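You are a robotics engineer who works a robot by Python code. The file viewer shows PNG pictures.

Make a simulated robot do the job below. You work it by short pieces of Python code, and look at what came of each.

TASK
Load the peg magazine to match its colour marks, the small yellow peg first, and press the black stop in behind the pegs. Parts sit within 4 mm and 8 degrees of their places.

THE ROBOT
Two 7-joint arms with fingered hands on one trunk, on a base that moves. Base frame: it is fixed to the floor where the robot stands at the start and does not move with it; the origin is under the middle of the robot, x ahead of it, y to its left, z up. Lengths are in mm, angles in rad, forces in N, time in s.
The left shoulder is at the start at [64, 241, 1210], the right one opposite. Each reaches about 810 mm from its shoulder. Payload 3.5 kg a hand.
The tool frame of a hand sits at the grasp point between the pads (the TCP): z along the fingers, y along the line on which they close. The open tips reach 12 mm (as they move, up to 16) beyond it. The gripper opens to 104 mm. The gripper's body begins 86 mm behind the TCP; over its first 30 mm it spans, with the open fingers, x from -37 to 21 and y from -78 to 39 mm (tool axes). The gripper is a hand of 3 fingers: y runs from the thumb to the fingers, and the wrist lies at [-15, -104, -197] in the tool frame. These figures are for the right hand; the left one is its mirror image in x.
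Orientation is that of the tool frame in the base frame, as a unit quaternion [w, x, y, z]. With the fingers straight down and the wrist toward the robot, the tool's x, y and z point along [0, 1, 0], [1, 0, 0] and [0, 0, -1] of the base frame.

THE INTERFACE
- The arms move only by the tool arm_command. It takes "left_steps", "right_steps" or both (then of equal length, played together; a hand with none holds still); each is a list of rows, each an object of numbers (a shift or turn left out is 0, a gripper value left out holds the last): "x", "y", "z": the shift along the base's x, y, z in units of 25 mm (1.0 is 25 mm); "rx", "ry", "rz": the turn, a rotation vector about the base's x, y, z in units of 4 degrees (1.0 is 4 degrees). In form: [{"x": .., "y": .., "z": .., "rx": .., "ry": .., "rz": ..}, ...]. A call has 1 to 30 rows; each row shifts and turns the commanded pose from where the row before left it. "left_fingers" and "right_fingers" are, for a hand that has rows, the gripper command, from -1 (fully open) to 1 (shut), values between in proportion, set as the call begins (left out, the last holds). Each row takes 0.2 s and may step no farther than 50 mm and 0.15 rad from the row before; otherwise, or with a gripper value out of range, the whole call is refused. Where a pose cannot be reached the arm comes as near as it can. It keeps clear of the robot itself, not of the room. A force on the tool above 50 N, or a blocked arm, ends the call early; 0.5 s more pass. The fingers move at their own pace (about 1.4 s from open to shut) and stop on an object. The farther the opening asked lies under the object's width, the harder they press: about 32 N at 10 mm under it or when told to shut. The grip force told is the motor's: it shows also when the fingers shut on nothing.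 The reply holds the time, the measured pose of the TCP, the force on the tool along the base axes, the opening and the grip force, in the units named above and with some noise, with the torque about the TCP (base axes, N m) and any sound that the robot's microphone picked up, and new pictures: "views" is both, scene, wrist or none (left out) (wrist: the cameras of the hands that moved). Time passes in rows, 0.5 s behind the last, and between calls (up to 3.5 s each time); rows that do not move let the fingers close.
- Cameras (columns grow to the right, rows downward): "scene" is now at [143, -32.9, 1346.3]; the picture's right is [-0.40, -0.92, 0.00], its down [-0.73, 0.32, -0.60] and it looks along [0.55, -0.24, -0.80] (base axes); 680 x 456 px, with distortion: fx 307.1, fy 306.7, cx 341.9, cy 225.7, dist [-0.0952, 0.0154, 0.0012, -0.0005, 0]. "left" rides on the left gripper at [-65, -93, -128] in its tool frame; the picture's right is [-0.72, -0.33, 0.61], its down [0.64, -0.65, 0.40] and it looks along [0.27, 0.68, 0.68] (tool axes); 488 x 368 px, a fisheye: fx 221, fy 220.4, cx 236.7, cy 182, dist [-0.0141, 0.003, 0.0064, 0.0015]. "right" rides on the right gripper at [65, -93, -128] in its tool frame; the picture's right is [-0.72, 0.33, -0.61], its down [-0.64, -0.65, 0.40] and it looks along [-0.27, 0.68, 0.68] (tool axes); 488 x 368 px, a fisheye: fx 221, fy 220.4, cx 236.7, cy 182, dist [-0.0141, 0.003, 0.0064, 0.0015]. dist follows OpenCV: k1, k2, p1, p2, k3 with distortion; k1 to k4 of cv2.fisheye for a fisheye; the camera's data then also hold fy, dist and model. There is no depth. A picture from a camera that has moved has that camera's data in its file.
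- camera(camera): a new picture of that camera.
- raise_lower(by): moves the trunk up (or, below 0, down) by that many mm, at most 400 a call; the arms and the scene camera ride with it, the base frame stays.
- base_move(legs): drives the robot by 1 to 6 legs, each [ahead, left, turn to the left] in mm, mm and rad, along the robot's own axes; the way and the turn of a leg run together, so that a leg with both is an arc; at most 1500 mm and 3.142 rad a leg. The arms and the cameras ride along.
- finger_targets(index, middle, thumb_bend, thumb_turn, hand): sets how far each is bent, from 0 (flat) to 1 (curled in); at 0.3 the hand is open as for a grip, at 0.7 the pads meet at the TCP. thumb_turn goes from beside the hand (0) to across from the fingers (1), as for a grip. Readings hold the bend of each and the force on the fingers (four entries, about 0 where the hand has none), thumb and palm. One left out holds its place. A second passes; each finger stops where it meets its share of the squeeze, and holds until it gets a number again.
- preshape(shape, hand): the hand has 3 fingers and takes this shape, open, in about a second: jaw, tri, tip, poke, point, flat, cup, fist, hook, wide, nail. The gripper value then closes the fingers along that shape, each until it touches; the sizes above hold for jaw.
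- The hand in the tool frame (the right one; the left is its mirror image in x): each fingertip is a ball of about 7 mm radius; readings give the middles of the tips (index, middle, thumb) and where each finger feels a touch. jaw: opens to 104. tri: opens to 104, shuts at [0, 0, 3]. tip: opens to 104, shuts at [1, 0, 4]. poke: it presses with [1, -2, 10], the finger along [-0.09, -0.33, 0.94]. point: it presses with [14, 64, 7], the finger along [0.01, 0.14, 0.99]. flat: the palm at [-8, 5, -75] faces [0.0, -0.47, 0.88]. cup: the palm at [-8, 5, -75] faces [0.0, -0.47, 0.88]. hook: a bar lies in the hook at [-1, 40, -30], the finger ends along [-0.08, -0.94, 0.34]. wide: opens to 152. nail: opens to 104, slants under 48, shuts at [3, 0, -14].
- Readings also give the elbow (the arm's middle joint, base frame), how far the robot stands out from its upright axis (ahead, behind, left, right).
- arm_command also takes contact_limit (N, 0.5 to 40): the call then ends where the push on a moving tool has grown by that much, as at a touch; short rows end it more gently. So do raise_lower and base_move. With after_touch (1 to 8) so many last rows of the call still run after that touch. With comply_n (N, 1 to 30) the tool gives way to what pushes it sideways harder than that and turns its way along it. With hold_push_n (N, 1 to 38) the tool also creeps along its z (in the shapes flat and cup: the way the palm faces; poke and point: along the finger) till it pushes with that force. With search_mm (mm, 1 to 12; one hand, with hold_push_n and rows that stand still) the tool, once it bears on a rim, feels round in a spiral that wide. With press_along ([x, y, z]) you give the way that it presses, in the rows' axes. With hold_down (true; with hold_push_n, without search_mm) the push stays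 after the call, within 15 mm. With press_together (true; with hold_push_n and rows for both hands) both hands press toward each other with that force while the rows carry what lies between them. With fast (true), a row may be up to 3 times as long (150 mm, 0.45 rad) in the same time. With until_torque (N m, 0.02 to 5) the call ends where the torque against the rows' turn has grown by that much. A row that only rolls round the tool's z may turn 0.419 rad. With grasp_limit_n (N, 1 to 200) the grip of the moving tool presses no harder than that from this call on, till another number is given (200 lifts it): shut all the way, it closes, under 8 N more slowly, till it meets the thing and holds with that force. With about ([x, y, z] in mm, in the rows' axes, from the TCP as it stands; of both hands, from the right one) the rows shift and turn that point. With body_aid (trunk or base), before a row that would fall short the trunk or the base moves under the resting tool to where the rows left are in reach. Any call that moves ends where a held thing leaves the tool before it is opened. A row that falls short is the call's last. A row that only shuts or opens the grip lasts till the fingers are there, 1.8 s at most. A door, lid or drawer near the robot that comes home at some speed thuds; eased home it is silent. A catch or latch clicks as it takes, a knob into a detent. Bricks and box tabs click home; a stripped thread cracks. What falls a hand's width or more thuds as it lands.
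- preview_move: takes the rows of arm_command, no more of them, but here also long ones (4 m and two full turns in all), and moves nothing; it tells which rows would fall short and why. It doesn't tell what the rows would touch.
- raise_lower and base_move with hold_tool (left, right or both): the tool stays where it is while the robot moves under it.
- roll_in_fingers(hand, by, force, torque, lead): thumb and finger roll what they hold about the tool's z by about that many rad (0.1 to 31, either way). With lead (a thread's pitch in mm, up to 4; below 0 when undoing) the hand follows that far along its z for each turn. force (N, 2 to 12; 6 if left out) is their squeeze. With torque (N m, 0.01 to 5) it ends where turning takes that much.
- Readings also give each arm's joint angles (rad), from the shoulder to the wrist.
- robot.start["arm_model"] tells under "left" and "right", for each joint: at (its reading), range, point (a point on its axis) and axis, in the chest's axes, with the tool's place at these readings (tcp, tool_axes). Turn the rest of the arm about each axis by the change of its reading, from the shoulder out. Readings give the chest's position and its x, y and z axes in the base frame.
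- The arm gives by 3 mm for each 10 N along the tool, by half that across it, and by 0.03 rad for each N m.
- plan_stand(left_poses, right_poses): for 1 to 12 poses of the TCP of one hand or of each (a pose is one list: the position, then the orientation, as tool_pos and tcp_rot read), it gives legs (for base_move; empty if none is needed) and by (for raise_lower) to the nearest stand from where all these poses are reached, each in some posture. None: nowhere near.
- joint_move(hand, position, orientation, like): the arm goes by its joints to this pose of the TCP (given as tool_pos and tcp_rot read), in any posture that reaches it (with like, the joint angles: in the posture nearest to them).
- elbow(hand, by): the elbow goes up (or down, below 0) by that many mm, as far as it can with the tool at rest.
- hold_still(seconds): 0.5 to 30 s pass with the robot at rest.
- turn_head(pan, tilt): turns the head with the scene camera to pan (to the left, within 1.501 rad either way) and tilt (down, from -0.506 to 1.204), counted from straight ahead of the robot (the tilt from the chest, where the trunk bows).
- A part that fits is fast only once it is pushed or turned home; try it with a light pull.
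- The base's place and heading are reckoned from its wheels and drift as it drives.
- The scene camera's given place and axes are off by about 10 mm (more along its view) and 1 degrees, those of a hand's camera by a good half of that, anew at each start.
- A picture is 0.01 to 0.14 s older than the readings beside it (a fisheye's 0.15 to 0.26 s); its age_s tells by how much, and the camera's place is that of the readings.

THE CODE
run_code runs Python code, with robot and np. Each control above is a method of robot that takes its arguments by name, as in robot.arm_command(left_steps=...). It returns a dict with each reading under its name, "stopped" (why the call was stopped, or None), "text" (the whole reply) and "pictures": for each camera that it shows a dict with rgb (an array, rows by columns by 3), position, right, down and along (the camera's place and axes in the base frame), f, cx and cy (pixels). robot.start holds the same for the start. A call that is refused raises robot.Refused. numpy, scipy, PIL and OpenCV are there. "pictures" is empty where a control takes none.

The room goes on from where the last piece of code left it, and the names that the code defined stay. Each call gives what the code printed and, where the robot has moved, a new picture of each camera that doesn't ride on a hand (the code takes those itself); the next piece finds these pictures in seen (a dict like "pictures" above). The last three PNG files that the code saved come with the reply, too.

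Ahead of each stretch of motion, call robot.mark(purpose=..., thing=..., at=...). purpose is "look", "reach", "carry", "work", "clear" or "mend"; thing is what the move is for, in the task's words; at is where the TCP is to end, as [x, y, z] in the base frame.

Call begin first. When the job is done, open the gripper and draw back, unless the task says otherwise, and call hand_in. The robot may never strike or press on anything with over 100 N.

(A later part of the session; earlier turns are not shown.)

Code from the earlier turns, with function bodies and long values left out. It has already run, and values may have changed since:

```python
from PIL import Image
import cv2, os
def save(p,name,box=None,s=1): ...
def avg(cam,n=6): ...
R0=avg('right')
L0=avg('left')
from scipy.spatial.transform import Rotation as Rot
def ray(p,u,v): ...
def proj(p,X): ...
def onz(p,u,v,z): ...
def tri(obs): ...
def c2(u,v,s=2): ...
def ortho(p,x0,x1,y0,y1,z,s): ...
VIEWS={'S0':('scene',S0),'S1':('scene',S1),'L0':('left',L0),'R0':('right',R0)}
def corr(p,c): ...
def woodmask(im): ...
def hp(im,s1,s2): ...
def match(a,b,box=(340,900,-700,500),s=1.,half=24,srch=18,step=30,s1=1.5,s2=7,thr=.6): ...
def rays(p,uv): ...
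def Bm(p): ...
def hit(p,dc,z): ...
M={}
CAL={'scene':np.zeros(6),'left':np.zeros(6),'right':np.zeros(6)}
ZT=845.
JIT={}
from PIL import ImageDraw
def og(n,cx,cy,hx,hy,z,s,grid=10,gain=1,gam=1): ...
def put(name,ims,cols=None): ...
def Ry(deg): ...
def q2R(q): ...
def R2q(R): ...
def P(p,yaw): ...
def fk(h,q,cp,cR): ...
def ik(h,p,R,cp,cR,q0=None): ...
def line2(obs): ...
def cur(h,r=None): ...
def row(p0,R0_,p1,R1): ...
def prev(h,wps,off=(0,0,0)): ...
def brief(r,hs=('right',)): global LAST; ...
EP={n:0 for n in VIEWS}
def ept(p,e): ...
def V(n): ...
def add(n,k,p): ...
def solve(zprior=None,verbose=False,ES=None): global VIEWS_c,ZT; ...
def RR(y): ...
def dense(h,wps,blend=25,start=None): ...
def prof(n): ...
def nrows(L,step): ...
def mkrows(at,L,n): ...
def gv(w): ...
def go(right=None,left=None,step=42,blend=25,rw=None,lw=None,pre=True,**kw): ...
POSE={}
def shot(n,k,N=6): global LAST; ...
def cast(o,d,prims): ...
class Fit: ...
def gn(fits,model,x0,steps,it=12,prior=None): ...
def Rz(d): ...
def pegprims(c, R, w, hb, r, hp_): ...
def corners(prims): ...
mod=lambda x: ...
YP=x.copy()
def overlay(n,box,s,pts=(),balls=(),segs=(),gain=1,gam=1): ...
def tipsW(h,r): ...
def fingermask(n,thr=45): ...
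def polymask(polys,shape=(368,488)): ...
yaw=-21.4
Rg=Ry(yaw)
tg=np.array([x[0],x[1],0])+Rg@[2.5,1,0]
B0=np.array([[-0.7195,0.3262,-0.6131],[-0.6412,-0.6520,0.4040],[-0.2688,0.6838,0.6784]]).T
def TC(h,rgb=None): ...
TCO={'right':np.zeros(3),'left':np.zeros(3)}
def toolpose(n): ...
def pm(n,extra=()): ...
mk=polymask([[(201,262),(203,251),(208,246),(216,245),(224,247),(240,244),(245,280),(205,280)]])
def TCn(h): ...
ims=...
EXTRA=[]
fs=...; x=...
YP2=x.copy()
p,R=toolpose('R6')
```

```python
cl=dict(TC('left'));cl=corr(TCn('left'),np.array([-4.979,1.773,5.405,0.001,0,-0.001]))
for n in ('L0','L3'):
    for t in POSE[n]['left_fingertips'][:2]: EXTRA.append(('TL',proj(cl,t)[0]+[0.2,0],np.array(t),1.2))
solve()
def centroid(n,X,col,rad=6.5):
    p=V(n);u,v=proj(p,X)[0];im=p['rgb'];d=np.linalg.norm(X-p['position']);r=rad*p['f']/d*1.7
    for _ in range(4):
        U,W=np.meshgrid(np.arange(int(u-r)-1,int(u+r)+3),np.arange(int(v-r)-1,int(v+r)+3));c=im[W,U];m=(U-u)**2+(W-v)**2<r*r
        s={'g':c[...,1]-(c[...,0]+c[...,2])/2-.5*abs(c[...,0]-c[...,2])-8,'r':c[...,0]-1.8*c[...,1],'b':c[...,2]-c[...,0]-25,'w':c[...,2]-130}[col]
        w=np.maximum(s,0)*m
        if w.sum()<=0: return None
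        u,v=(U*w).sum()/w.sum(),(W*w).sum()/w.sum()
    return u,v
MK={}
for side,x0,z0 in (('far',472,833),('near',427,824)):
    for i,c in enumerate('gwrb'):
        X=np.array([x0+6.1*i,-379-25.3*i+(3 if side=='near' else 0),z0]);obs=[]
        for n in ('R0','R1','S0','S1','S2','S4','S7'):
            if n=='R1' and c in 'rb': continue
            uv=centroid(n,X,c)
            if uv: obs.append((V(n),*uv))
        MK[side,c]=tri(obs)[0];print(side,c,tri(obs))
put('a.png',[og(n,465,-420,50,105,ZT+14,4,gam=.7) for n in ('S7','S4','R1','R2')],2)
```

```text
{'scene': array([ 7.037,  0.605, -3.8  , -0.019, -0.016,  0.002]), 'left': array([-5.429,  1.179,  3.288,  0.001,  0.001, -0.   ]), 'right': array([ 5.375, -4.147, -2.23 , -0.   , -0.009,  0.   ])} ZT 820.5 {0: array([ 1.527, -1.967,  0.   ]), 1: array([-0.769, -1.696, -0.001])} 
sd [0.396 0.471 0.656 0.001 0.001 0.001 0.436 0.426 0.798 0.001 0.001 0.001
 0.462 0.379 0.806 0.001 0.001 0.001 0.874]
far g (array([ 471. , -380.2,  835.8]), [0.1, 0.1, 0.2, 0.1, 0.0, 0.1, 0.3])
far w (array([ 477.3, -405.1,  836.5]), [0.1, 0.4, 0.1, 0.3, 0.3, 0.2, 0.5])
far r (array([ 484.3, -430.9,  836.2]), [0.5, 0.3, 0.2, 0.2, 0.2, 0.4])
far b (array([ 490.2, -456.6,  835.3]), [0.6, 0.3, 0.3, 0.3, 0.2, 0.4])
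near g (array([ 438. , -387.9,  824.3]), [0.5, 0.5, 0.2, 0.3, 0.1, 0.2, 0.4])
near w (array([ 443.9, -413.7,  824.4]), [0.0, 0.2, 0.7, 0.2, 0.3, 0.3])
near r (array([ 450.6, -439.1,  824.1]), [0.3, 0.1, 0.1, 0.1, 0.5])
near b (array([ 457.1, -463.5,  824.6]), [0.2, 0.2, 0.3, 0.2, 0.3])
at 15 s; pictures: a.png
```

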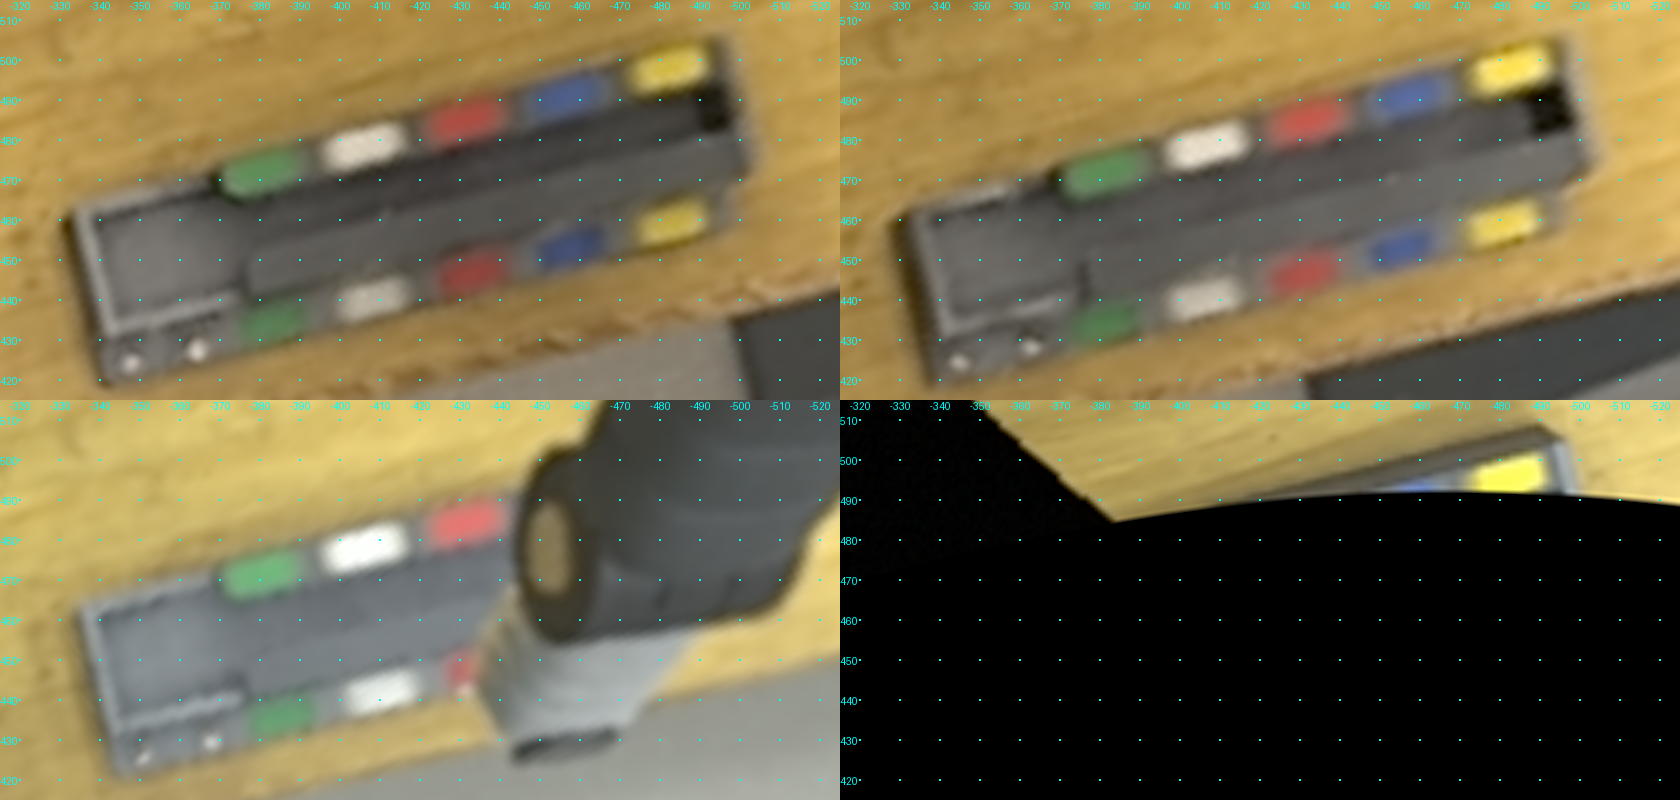

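```python
p,R=cur('right');tg=p+R@np.array([-0.2,-2.5,33.4-18.5])
robot.mark(purpose='reach',thing='small yellow peg',at=[float(a) for a in tg])
go(right=[(tg,-21.5)],step=9)
shot('R7','right')
r=robot.arm_command(right_steps=[{}],right_fingers=1,grasp_limit_n=14);brief(r)
shot('R8','right')
put('a.png',[overlay(n,(180,170,290,280),6) for n in ('R7','R8')])
```

```text
rows 3
t 15.8 stopped: None
right [ 776.1 -535.8  849.7] yaw -21.51 z [ 0.001  0.003 -1.   ] F [-0.4, -0.4, 0.3] T [-0.01, -0.03, 0.02] w 34.6 gf 0.1 
  tips [[5.8, 24.5, 3.8], [-10.7, 25.7, 3.7], [-0.8, -26.0, 2.6]] ff [0.1, 0.1, 0.1, 0.0, 0.0, 0.0] q [1.04, 0.51, -0.548, 0.81, 0.469, -0.986, 0.445] elbow [397.2, -491.9, 1065.9]
  > right joints allow a turn about the tool's z of: [0.698, -0.524]
t 17.6 stopped: None
right [ 776.1 -535.7  850. ] yaw -21.51 z [ 0.001  0.003 -1.   ] F [0.0, 0.5, 1.0] T [0.01, -0.05, 0.04] w 1.4 gf 9.6 
  tips [[5.5, 2.1, 1.9], [-12.0, 8.9, 4.9], [1.8, -5.6, 1.6]] ff [0.0, 9.1, 0.0, 0.0, 10.0, 0.0] q [1.04, 0.51, -0.548, 0.81, 0.469, -0.986, 0.445] elbow [397.2, -491.9, 1065.9]
  > left_mean force: [0.08, 0.19, 0.11]
  > right_mean force: [0.1, 0.09, 0.26]
  > right_touch: [-, [-8.1, 6.3, 3.2], [-0.4, -1.1, 2.6]]
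  > right joints allow a turn about the tool's z of: [0.698, -0.524]
at 18 s; pictures: scene, a.png
```

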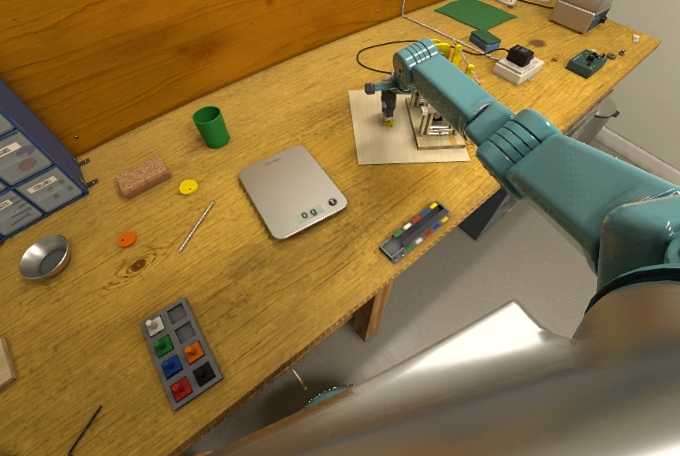

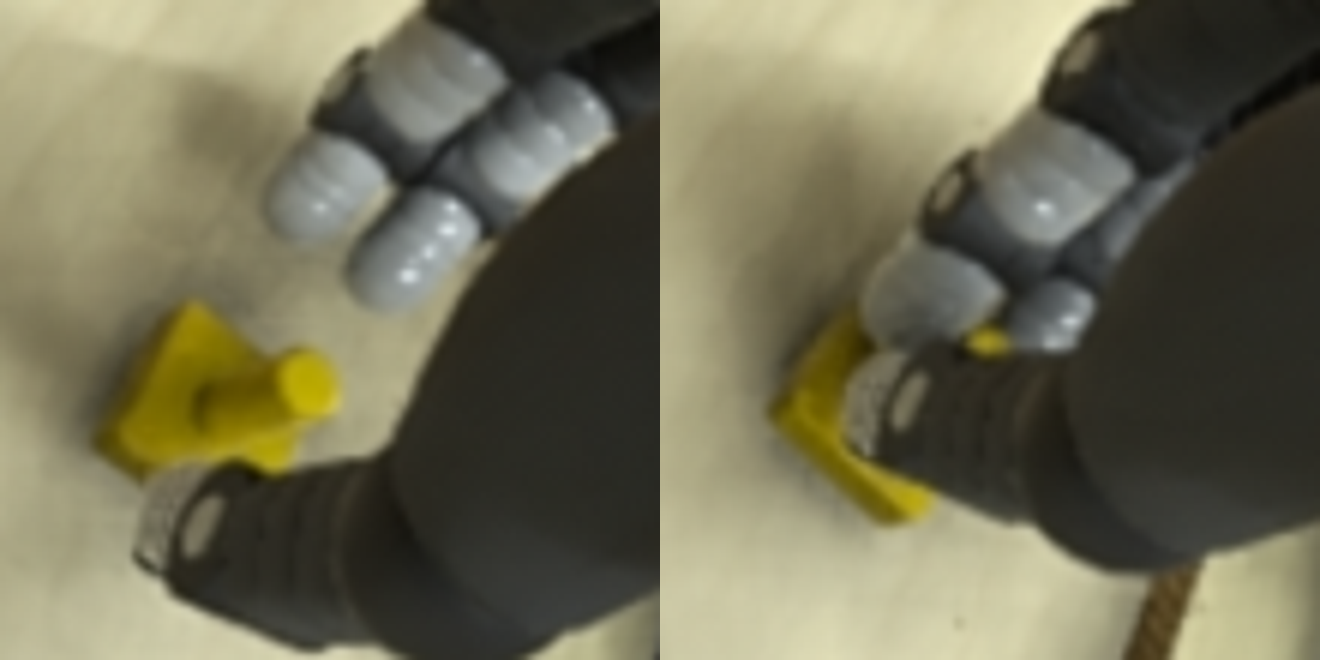

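```python
def hmod(x,dims=(25,7.8,4.9,21.8)):   # tool frame: x[:3] foot top centre, x[3] yaw, x[4:6] tilt (deg about tool x,y)
    R=Rot.from_rotvec(np.radians([x[4],x[5],0])).as_matrix()@Rz(x[3])@np.diag([1,-1,-1.]);return pegprims(x[:3],R,*dims)
def c6(u,v,o=(180,170),s=6): return ((u+.5)/s-.5+o[0],(v+.5)/s-.5+o[1])
fm=polymask([[c6(*q) for q in [(195,300),(205,260),(260,225),(300,100),(500,50),(650,100),(650,600),(440,570),(340,530),(270,495),(215,465),(180,455),(180,385),(205,350)]]])
fm2=cv2.erode(fm.astype(np.uint8),np.ones((3,3),np.uint8))>0
def inhand(n,mask,pinpt,x0,h='right',dims=(25,7.8,4.9,21.8),zs=1.):
    cam=TC(h,VIEWS[n][1]['rgb']);m=lambda x:hmod(x,dims);x=np.array(x0,float)
    def prior(x):
        R=m(x)[0][2];d=pinpt-x[:3];d=d-R[:,2]*(d@R[:,2]);return np.concatenate([d[:2]/.25,[(x[2]-x0[2])/zs*4],x[4:6]/3])
    for _ in range(2):
        f=Fit(cam,corners(m(x)),pad=4,mask=mask);x,e=gn([f],m,x,[.3,.3,.3,1,1,1],prior=prior)
    return x,e,f
x,e,f=inhand('R8',fm2,np.array([-4.25,2.6,2.9]),[-4.2,2.6,18.2,10,0,0]);print(x,e)
x2,e,f2=inhand('R8',fm2,np.array([-4.25,2.6,2.9]),[-4.2,2.6,18.2,-10,0,0]);print(x2,e)
mk7=polymask([[c6(*q) for q in [(130,540),(138,485),(175,458),(240,458),(300,473),(400,440),(400,640),(200,640)]]])
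cam=TC('right',VIEWS['R7'][1]['rgb']);y=np.array([-2.5,-1,18,0,0,0.])
for _ in range(2):
    f3=Fit(cam,corners(hmod(y)),pad=3,mask=mk7);y,e=gn([f3],hmod,y,[.3,.3,0,1,0,0])
print('before',y,e)
put('a.png',[f.show(),f2.show(),f3.show()],1)
```

```text
[-0.912 -0.545 18.363  4.484 11.101 10.044] 11.904097830949315
[-3.63   4.341 18.266 -2.347 -6.33   1.56 ] 11.399681076655575
before [-0.74  -4.852 18.     2.106  0.     0.   ] 10.366891848565324
at 18 s; pictures: a.png
```

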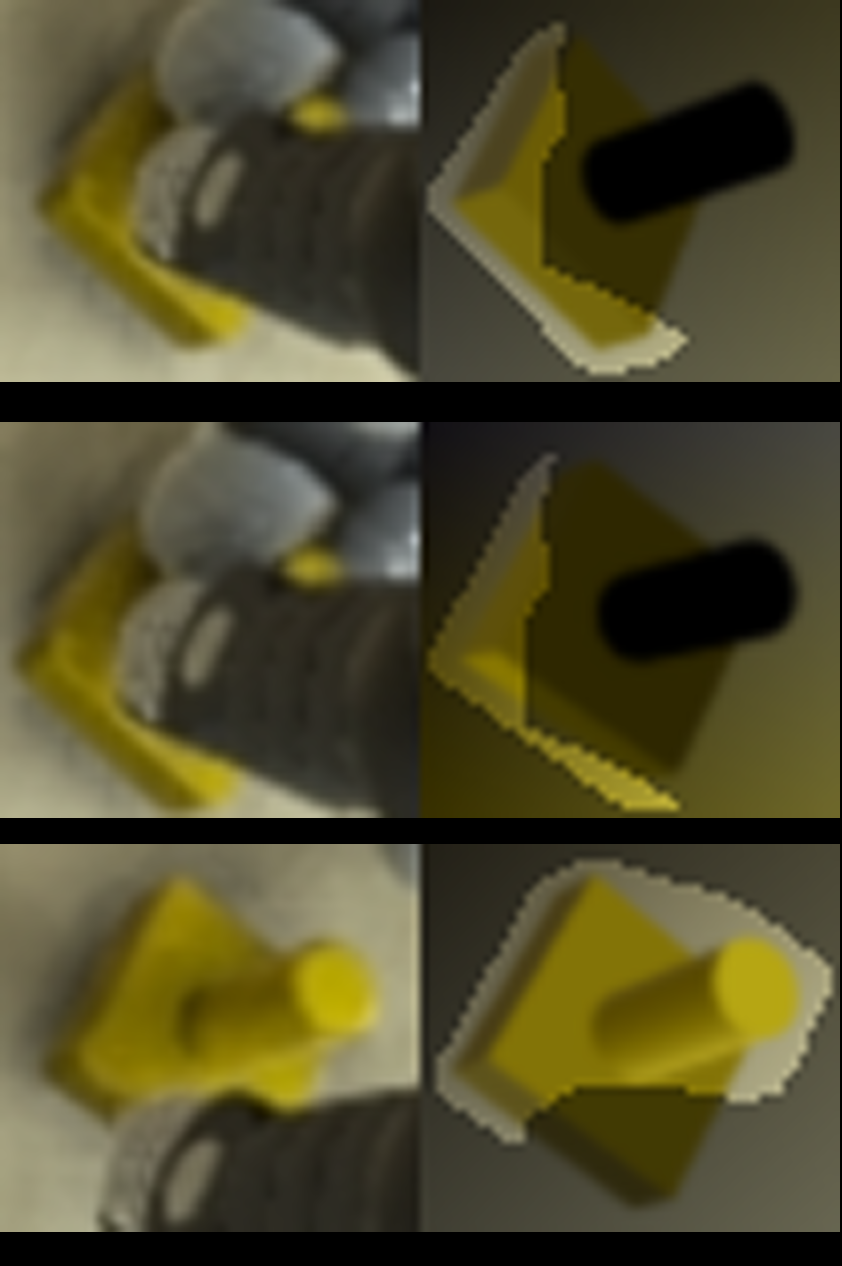

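```python
x=YP2.copy()
for _ in range(2):
    fs=[Fit('R5',corners(mod(x)),pad=3),Fit('R6',corners(mod(x)),pad=3,mask=mk),Fit('R7',corners(mod(x)),pad=3,mask=mk7)]
    x,e=gn(fs,mod,x,[.3,.3,.3,1,0,0,0,0])
print(x,e);p,R=toolpose('R7');print(p,R.T@(x[:3]-p))
def wire(prims):
    segs=[]
    for k,c,R,h in prims:
        if k=='box':
            q=[(1,1),(1,-1),(-1,-1),(-1,1),(1,1)]
            for s in (1,-1): segs.append([c+R@(h*[a,b,s]) for a,b in q])
            for a,b in q[:4]: segs.append([c+R@(h*[a,b,1]),c+R@(h*[a,b,-1])])
        else:
            for s in (1,-1): segs.append([c+R@[h[0]*np.cos(t),h[0]*np.sin(t),s*h[1]] for t in np.linspace(0,6.3,14)])
    return segs
class Sil(Fit):
    def setf(s,fun): s.sc=fun(s.img);return s
    def res(s,prims,keep=False):
        lab,nx,L=cast(s.p['position'],s.d,prims);B=(lab>=0).astype(np.float32).reshape(s.h,s.ss,s.w,s.ss).mean((1,3));B=cv2.GaussianBlur(B,(5,5),s.sig)
        if keep: s.syn=np.dstack([B*255,s.sc*255,s.sc*255])
        return (s.sc-B)[s.m]*60
def yel(im): return np.clip(((im[...,:2].mean(2)-im[...,2])/(im[...,:2].mean(2)+5)-.33)/.55,0,1)
def inhand2(n,mask,fun,pinpt,x0,h='right',dims=(25,7.8,4.9,21.8),zs=1.,ts=3,ps=.5):
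    cam=TC(h,VIEWS[n][1]['rgb']);m=lambda x:hmod(x,dims);x=np.array(x0,float)
    def prior(x):
        R=m(x)[0][2];d=pinpt-x[:3];d=d-R[:,2]*(d@R[:,2]);return np.concatenate([d[:2]/ps,[(x[2]-x0[2])/zs],x[4:6]/ts])
    for _ in range(2):
        f=Sil(cam,corners(m(x)),pad=6,mask=mask).setf(fun);x,e=gn([f],m,x,[.3,.3,.3,1,1,1],prior=prior)
    return x,e,f
ims=[]
for ts in (.1,3):
    x,e,f=inhand2('R8',fm2,yel,np.array([-4.25,2.6,2.9]),[-4.2,2.6,20,10,0,0],ts=ts,zs=2);print(x,e)
    ims.append(overlay(TC('right',VIEWS['R8'][1]['rgb']),(190,210,255,265),12,segs=wire(hmod(x)),gam=.8))
put('a.png',ims);put('b.png',[f.show()])
```

```text
[ 773.648 -536.293  831.77   -21.223   25.       7.8      4.9     21.8  ] 11.436166829146904
[ 777.836 -534.756  850.312] [-2.995 -3.338 18.537]
[-4.512  2.459 23.11   7.497  0.003 -0.006] 5.066588057254092
[-4.282  2.204 22.573  7.529  0.599 -0.224] 5.129351203974256
at 18 s; pictures: a.png, b.png
```

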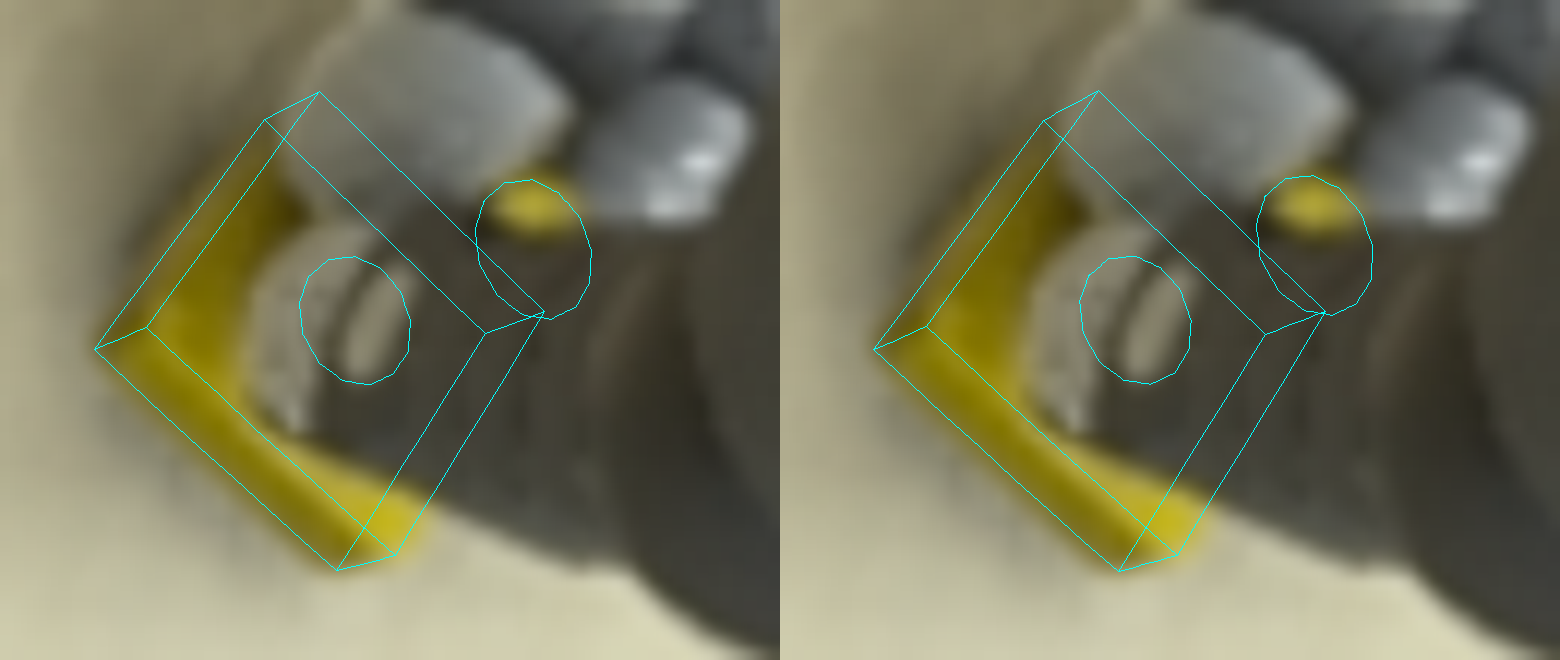

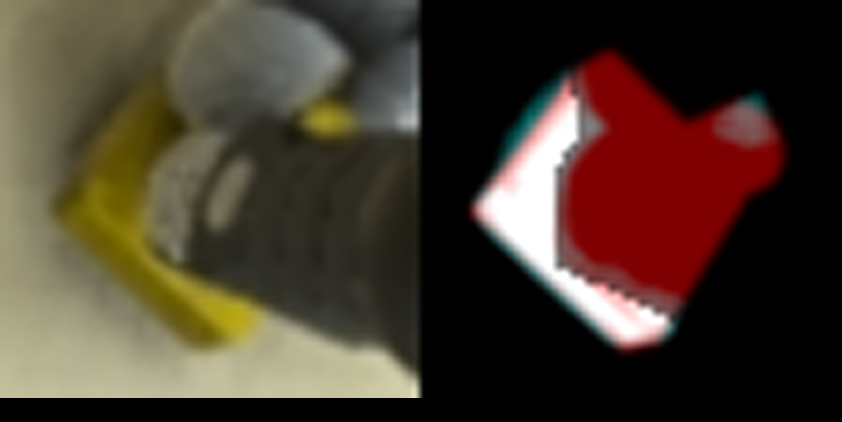

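```python
robot.mark(purpose='carry',thing='small yellow peg',at=[776,-536,895])
r=robot.raise_lower(by=45);brief(r,('right','left'));print(r['chest position'],r['chest axes'])
shot('R9','right')
ims=[]
for ts,zs in ((.1,.1),(3,.1)):
    cam=TC('right',VIEWS['R9'][1]['rgb'])
    x,e,f=inhand2('R9',fm2,yel,np.array([-2.3,-.5,2.9]),[-2.3,-.5,18.5,7,0,0],ts=ts,zs=zs,ps=2);print(x,e)
    ims.append(overlay(cam,(190,210,255,265),12,segs=wire(hmod(x)),gam=.8))
put('a.png',ims)
```

```text
t 18.8 stopped: None
right [ 777.  -535.8  895.1] yaw -21.35 z [ 0.007 -0.003 -1.   ] F [0.2, 0.9, 0.0] T [0.03, 0.04, -0.03] w 0.7 gf 12.5 
  tips [[4.4, 0.8, 2.1], [-12.2, 7.7, 4.9], [0.8, -5.5, 2.0]] ff [0.1, 9.2, 0.1, 0.1, 10.2, 0.0] q [1.026, 0.391, -0.295, 0.684, 0.284, -0.96, 0.304] elbow [399.6, -463.5, 1108.9]
left [618.3 469.7 994.4] yaw 33.13 z [-0.    -0.004 -1.   ] F [0.0, 0.2, 0.3] T [-0.02, -0.04, -0.02] w 43.5 gf 0.1 
  tips [[-6.1, 29.2, 4.0], [11.2, 29.8, 3.7], [0.4, -29.5, 3.6]] ff [0.0, 0.0, 0.0, 0.1, 0.0, 0.0] q [0.853, 1.272, -0.733, 1.403, 0.948, -1.072, 0.716] elbow [245.0, 408.4, 1195.3]
  > right_touch: [-, [-7.9, 5.1, 3.6], [0.0, -2.5, 3.3]]
[134.4, -115.0, 1258.4] [[0.996, -0.0011, -0.0897], [0.0011, 1.0, 0.0001], [0.0897, -0.0002, 0.996]]
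[-1.413  0.882 18.512 22.634  0.001 -0.01 ] 3.716723783167145
[-1.291  0.926 18.509 22.765 -0.627 -1.986] 3.694510314819576
at 19 s; pictures: scene, a.png
```

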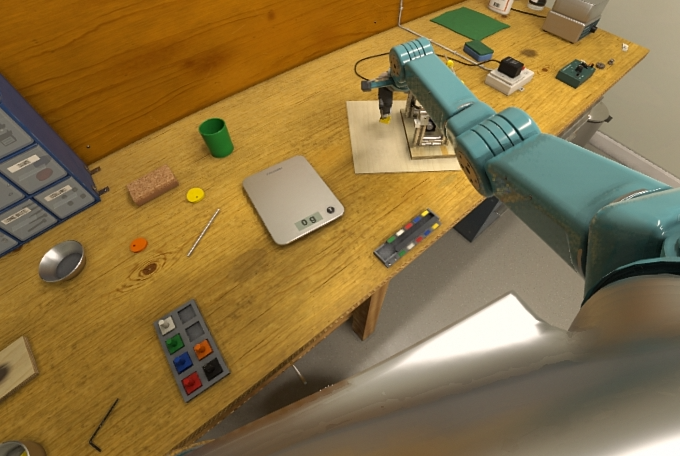

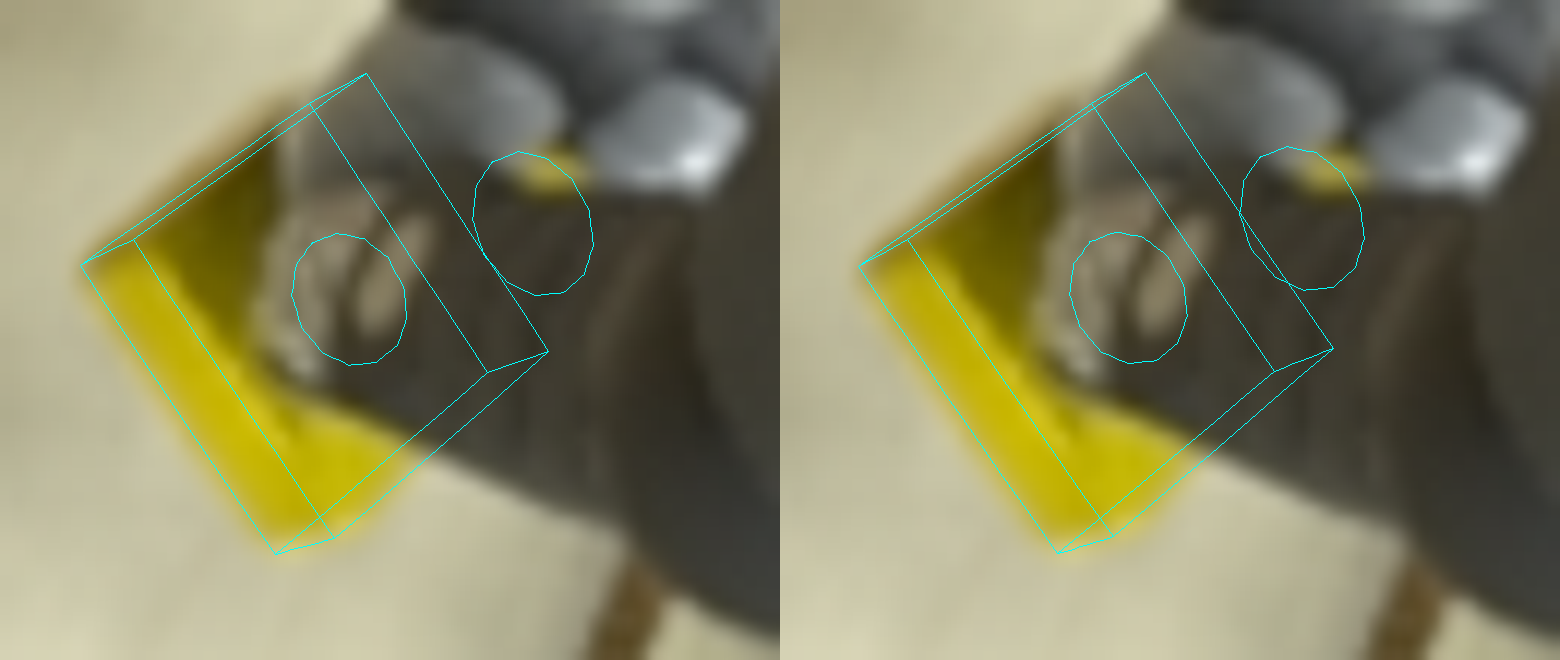

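```python
robot.mark(purpose='carry',thing='small yellow peg',at=[455,-358,885])
go(right=[([660,-480,900],-18),([455,-358,885],36)],step=36,blend=50)
shot('R10','right');shot('S9','scene')
save(VIEWS['R10'][1],'r.png',s=2);put('a.png',[overlay('R10',(150,180,290,310),7,gam=.8)])
```

```text
rows 15
t 22.2 stopped: None
right [ 453.7 -359.7  884.4] yaw 36.10 z [ 0.001 -0.007 -1.   ] F [0.0, 0.1, -0.1] T [0.0, 0.04, -0.01] w 1.1 gf 13.8 
  tips [[5.6, -0.1, 0.0], [-10.8, 7.9, 4.3], [0.9, -7.0, 1.9]] ff [0.0, 11.6, 0.1, 0.0, 12.4, 0.0] q [-0.103, 0.848, -0.178, 2.288, 0.771, -1.115, 0.002] elbow [143.0, -577.4, 1049.9]
  > right_touch: [-, [-7.9, 6.5, 3.6], [-0.2, -2.5, 2.9]]
  > right joints allow a turn about the tool's z of: [1.92, -3.84]
at 22 s; pictures: scene, r.png, a.png
```

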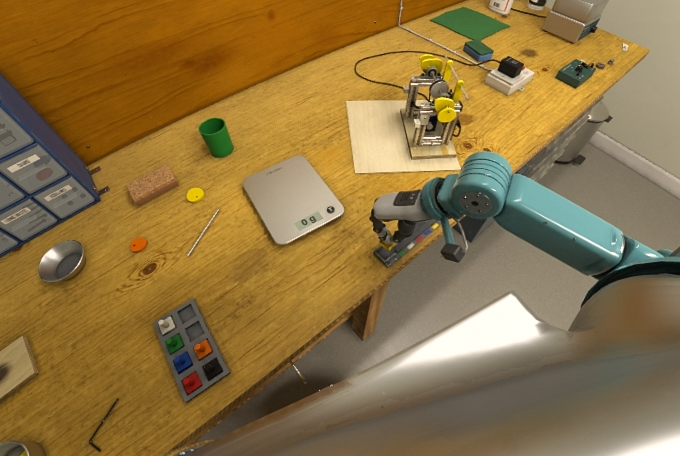

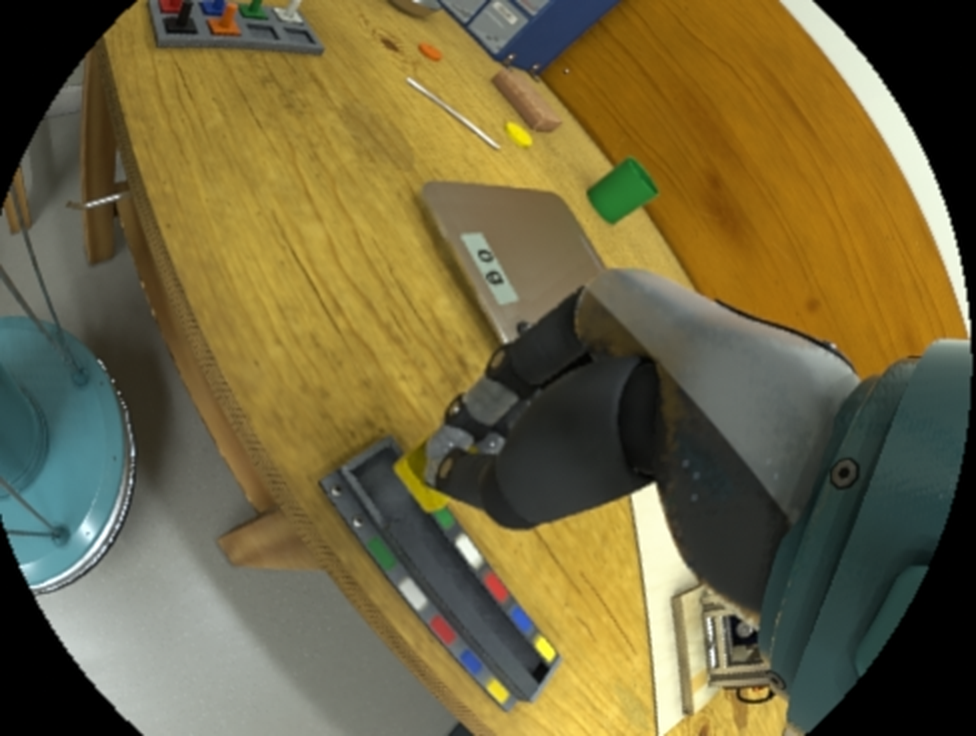

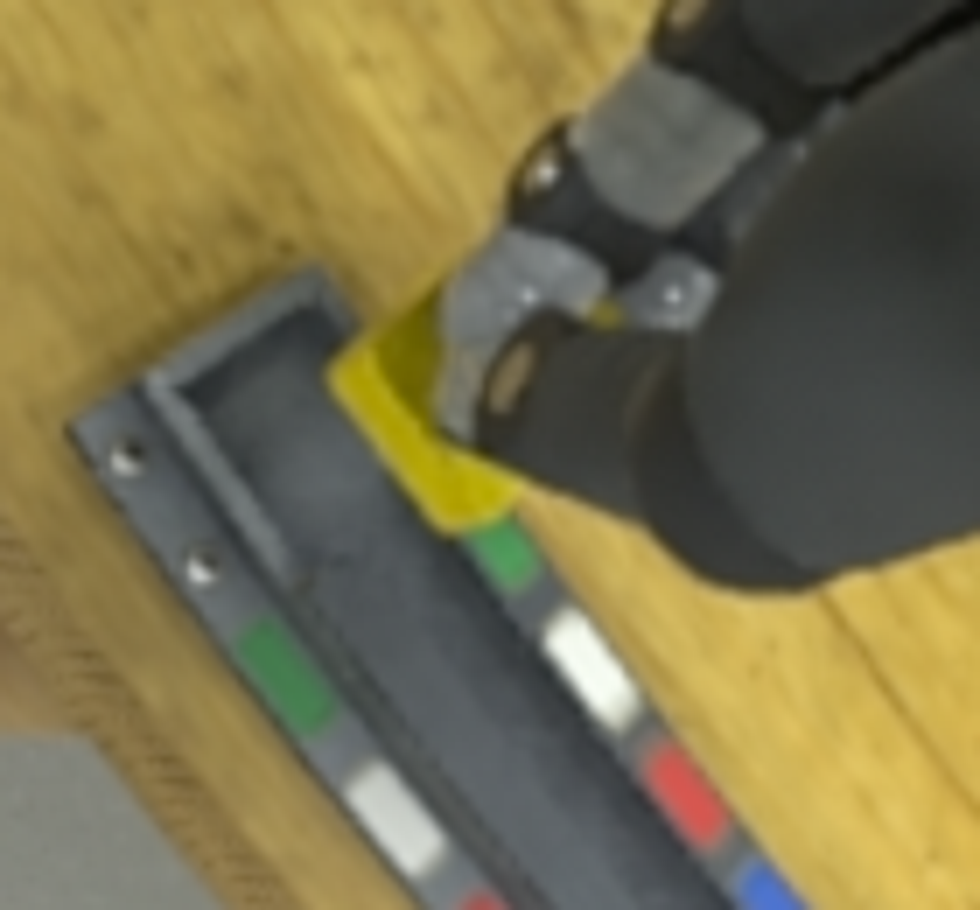

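```python
for k in [('R10','S7'),('R10','R1'),('R10','S9')]: M[k]=match(*k,box=(380,700,-520,-50),srch=6,s1=1.5,s2=8,half=16,step=16);print(len(M[k]))
M['S9','S7']=match('S9','S7',srch=4,s1=2,s2=9,step=50)
solve();print(JIT['R10'])
for side,x0,z0 in (('far',471,836),('near',438,824.3)):
    for i,c in enumerate('gwrb'):
        X=MK[side,c];obs=[]
        for n in ('R0','R1','S0','S4','S7','R10'):
            if n=='R1' and c in 'rb': continue
            if n=='R10' and c=='g' and side=='far': continue
            uv=centroid(n,X,c)
            if uv: obs.append((V(n),*uv))
        MK[side,c]=tri(obs)[0];print(side,c,tri(obs))
MO=np.array([451.,-355.5]);MY=14.0
def mf(u,v,z):
    a=np.radians(MY);return np.array([MO[0]+u*np.sin(a)+v*np.cos(a),MO[1]-u*np.cos(a)+v*np.sin(a),z])
def tom(X):
    a=np.radians(MY);d=np.array(X[:2])-MO;return np.array([d[0]*np.sin(a)-d[1]*np.cos(a),d[0]*np.cos(a)+d[1]*np.sin(a),X[2]])
def mo(n,z,u0=-30,u1=160,v0=-35,v1=30,s=8,gain=1.3,gam=.8,grid=5):
    p=V(n) if isinstance(n,str) else n
    U,W=np.meshgrid(u0+(np.arange(int((u1-u0)*s))+.5)/s,v1-(np.arange(int((v1-v0)*s))+.5)/s)
    X=mf(U.ravel(),W.ravel(),np.full(U.size,z)).T;uv=proj(p,X).reshape(U.shape+(2,)).astype(np.float32)
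    a=cv2.remap(p['rgb'].astype(np.float32),uv[...,0],uv[...,1],cv2.INTER_CUBIC).clip(0,255);a=255*(a*gain/255).clip(0,1)**gam
    im=Image.fromarray(a.astype(np.uint8));d=ImageDraw.Draw(im)
    for u in range(int(np.ceil(u0/grid))*grid,int(u1),grid):
        if u%10==0: d.text(((u-u0)*s-5,0),str(u),fill=(0,255,255))
        for v in range(int(np.ceil(v0/grid))*grid,int(v1),grid): d.point(((u-u0)*s,(v1-v)*s),fill=(0,255,255))
    for v in range(int(np.ceil(v0/grid))*grid,int(v1),grid): d.text((0,(v1-v)*s-5),str(v),fill=(0,255,255))
    return np.array(im)
for k in MK: print(k,tom(MK[k]))
put('a.png',[mo('R10',835.7),mo('S7',835.7)],1)
put('b.png',[mo(n,z,u1=40,s=7) for z in (824,832) for n in ('R10','R1','S7')],3)
```

```text
176
160
163

 {'scene': array([ 7.436,  0.493, -3.358, -0.019, -0.016,  0.002]), 'left': array([-5.14 ,  0.869,  3.993,  0.001,  0.   , -0.001]), 'right': array([ 5.53 , -4.124, -0.849, -0.   , -0.009,  0.001])} ZT 819.5 {0: array([ 0.963, -2.197, -0.   ]), 1: array([-1.141, -1.927, -0.001])} 
sd [0.369 0.457 0.606 0.001 0.001 0.001 0.424 0.411 0.719 0.001 0.001 0.001
 0.439 0.331 0.642 0.001 0.001 0.001 0.768]
[-0.153 -0.219  1.007 -0.002  0.003  0.003]
far g (array([ 471.4, -381. ,  834.8]), [0.1, 0.1, 0.2, 0.2, 0.2])
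far w (array([ 477.8, -406.2,  835.3]), [0.1, 0.3, 0.1, 0.2, 0.5, 0.3])
far r (array([ 485.1, -432.3,  834.5]), [0.4, 0.4, 0.1, 0.4, 0.3])
far b (array([ 490.6, -457.4,  834.5]), [0.6, 0.3, 0.2, 0.3, 0.6])
near g (array([ 438.5, -389.2,  822.6]), [0.3, 0.5, 0.4, 0.3, 0.5, 0.4])
near w (array([ 444.6, -415.1,  822.6]), [0.3, 0.2, 0.6, 0.5, 0.6])
near r (array([ 451.2, -440.2,  822.9]), [0.2, 0.2, 0.0, 0.4, 0.1])
near b (array([ 458.1, -465.5,  822.4]), [0.2, 0.3, 0.1, 0.4, 0.5])
('far', 'g') [ 29.678  13.625 834.8  ]
('far', 'w') [ 55.678  13.738 835.3  ]
('far', 'r') [ 82.768  14.507 834.5  ]
('far', 'b') [108.453  13.772 834.5  ]
('near', 'g') [ 29.675 -20.281 822.6  ]
('near', 'w') [ 56.281 -20.628 822.6  ]
('near', 'r') [ 82.232 -20.297 822.9  ]
('near', 'b') [108.45  -19.722 822.4  ]
at 22 s; pictures: a.png, b.png
```

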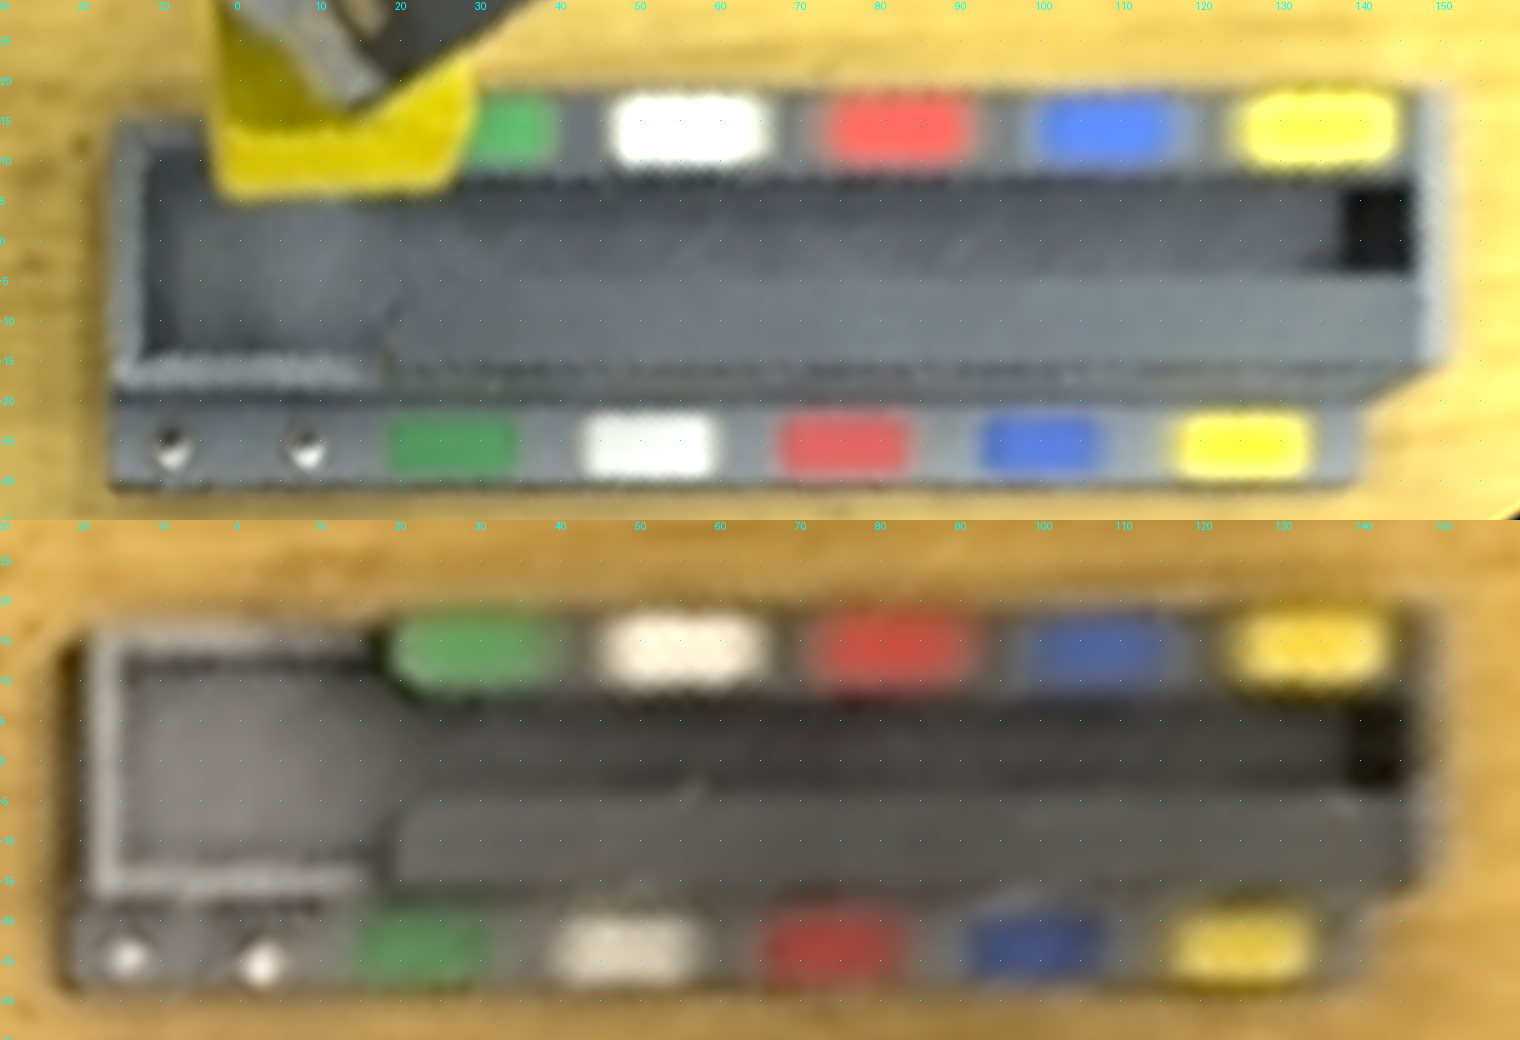

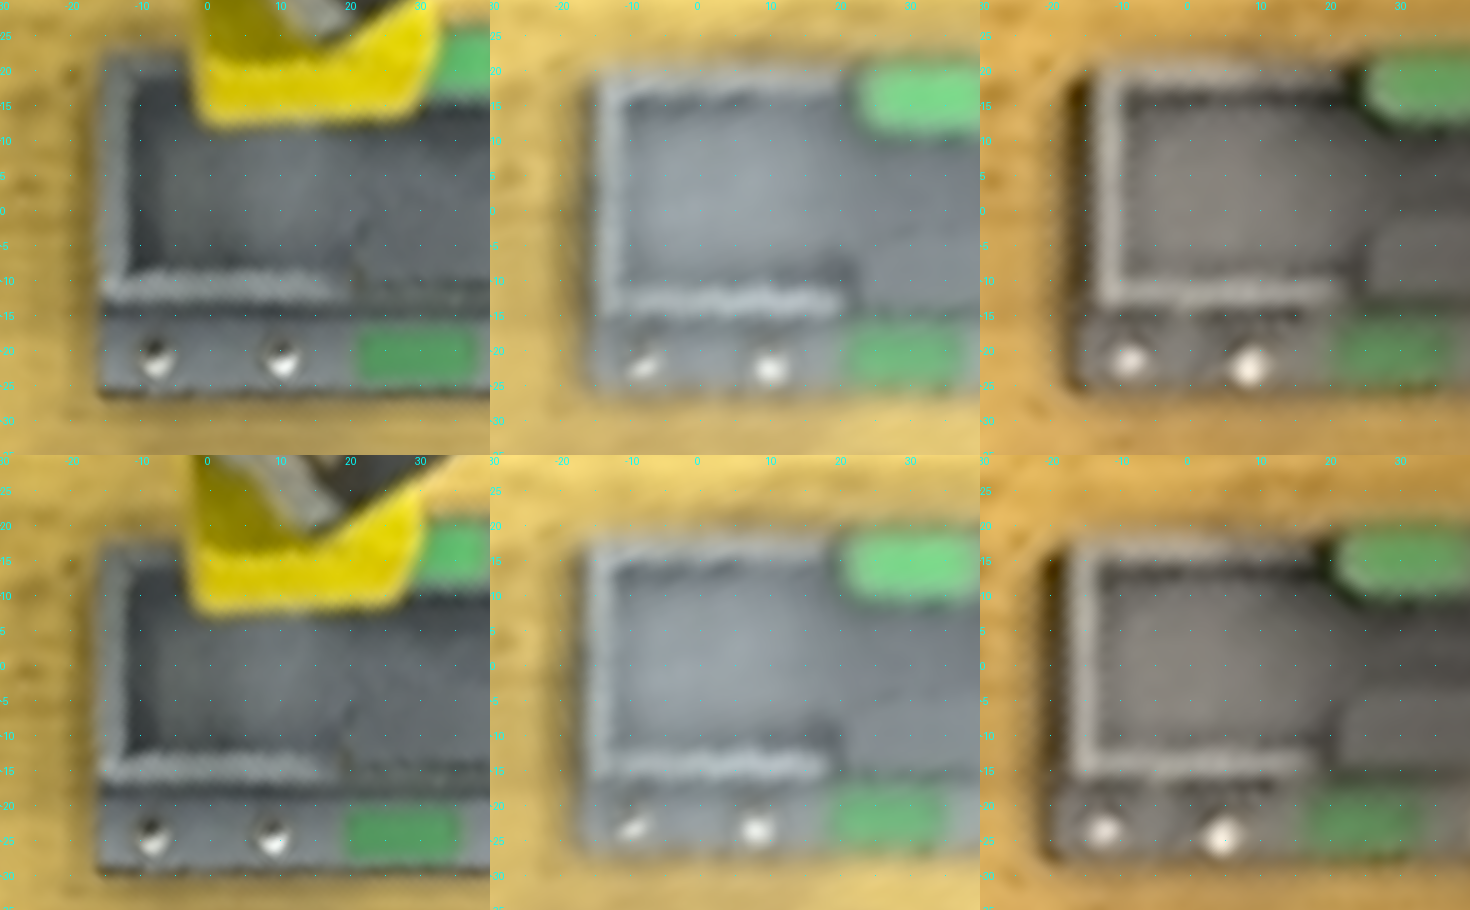

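```python
def c7(u,v): return c6(u,v,(150,180),7)
fm10=polymask([[c7(*q) for q in [(432,280),(470,235),(520,150),(700,100),(700,600),(600,525),(520,490),(465,455),(428,428)]]])
ims=[]
cam=TC('right',VIEWS['R10'][1]['rgb'])
for x0,zs,ts in (([-1.4,.9,18.5,21,0,0],.05,.05),([-1.4,.9,18.5,21,0,0],.05,30),([-1.4,.9,18.5,21,4,0],3,30)):
    x=np.array(x0,float)
    for _ in range(2):
        f=Fit(cam,corners(hmod(x)[:1]),pad=3,mask=fm10);x,e=gn([f],hmod,x,[.3,.3,.3,1,1,1],prior=lambda x:np.concatenate([[(x[2]-x0[2])/zs],x[4:]/ts]))
    print(x,e);ims.append(overlay(cam,(190,212,245,262),10,segs=wire(hmod(x)),gam=.8))
ims+=[overlay(n,(190,212,245,262),10,gam=.8) for n in ('R8','R9','R10')]
put('a.png',ims,3)
```

```text
[-1.175  1.44  18.508 17.63   0.014  0.004] 13.602969479763015
[-0.4    0.208 18.511 19.793 24.555  1.931] 11.886640496087956
[-2.298  2.87  25.213 19.349 29.028  5.612] 11.375596428436378
at 22 s; pictures: a.png
```

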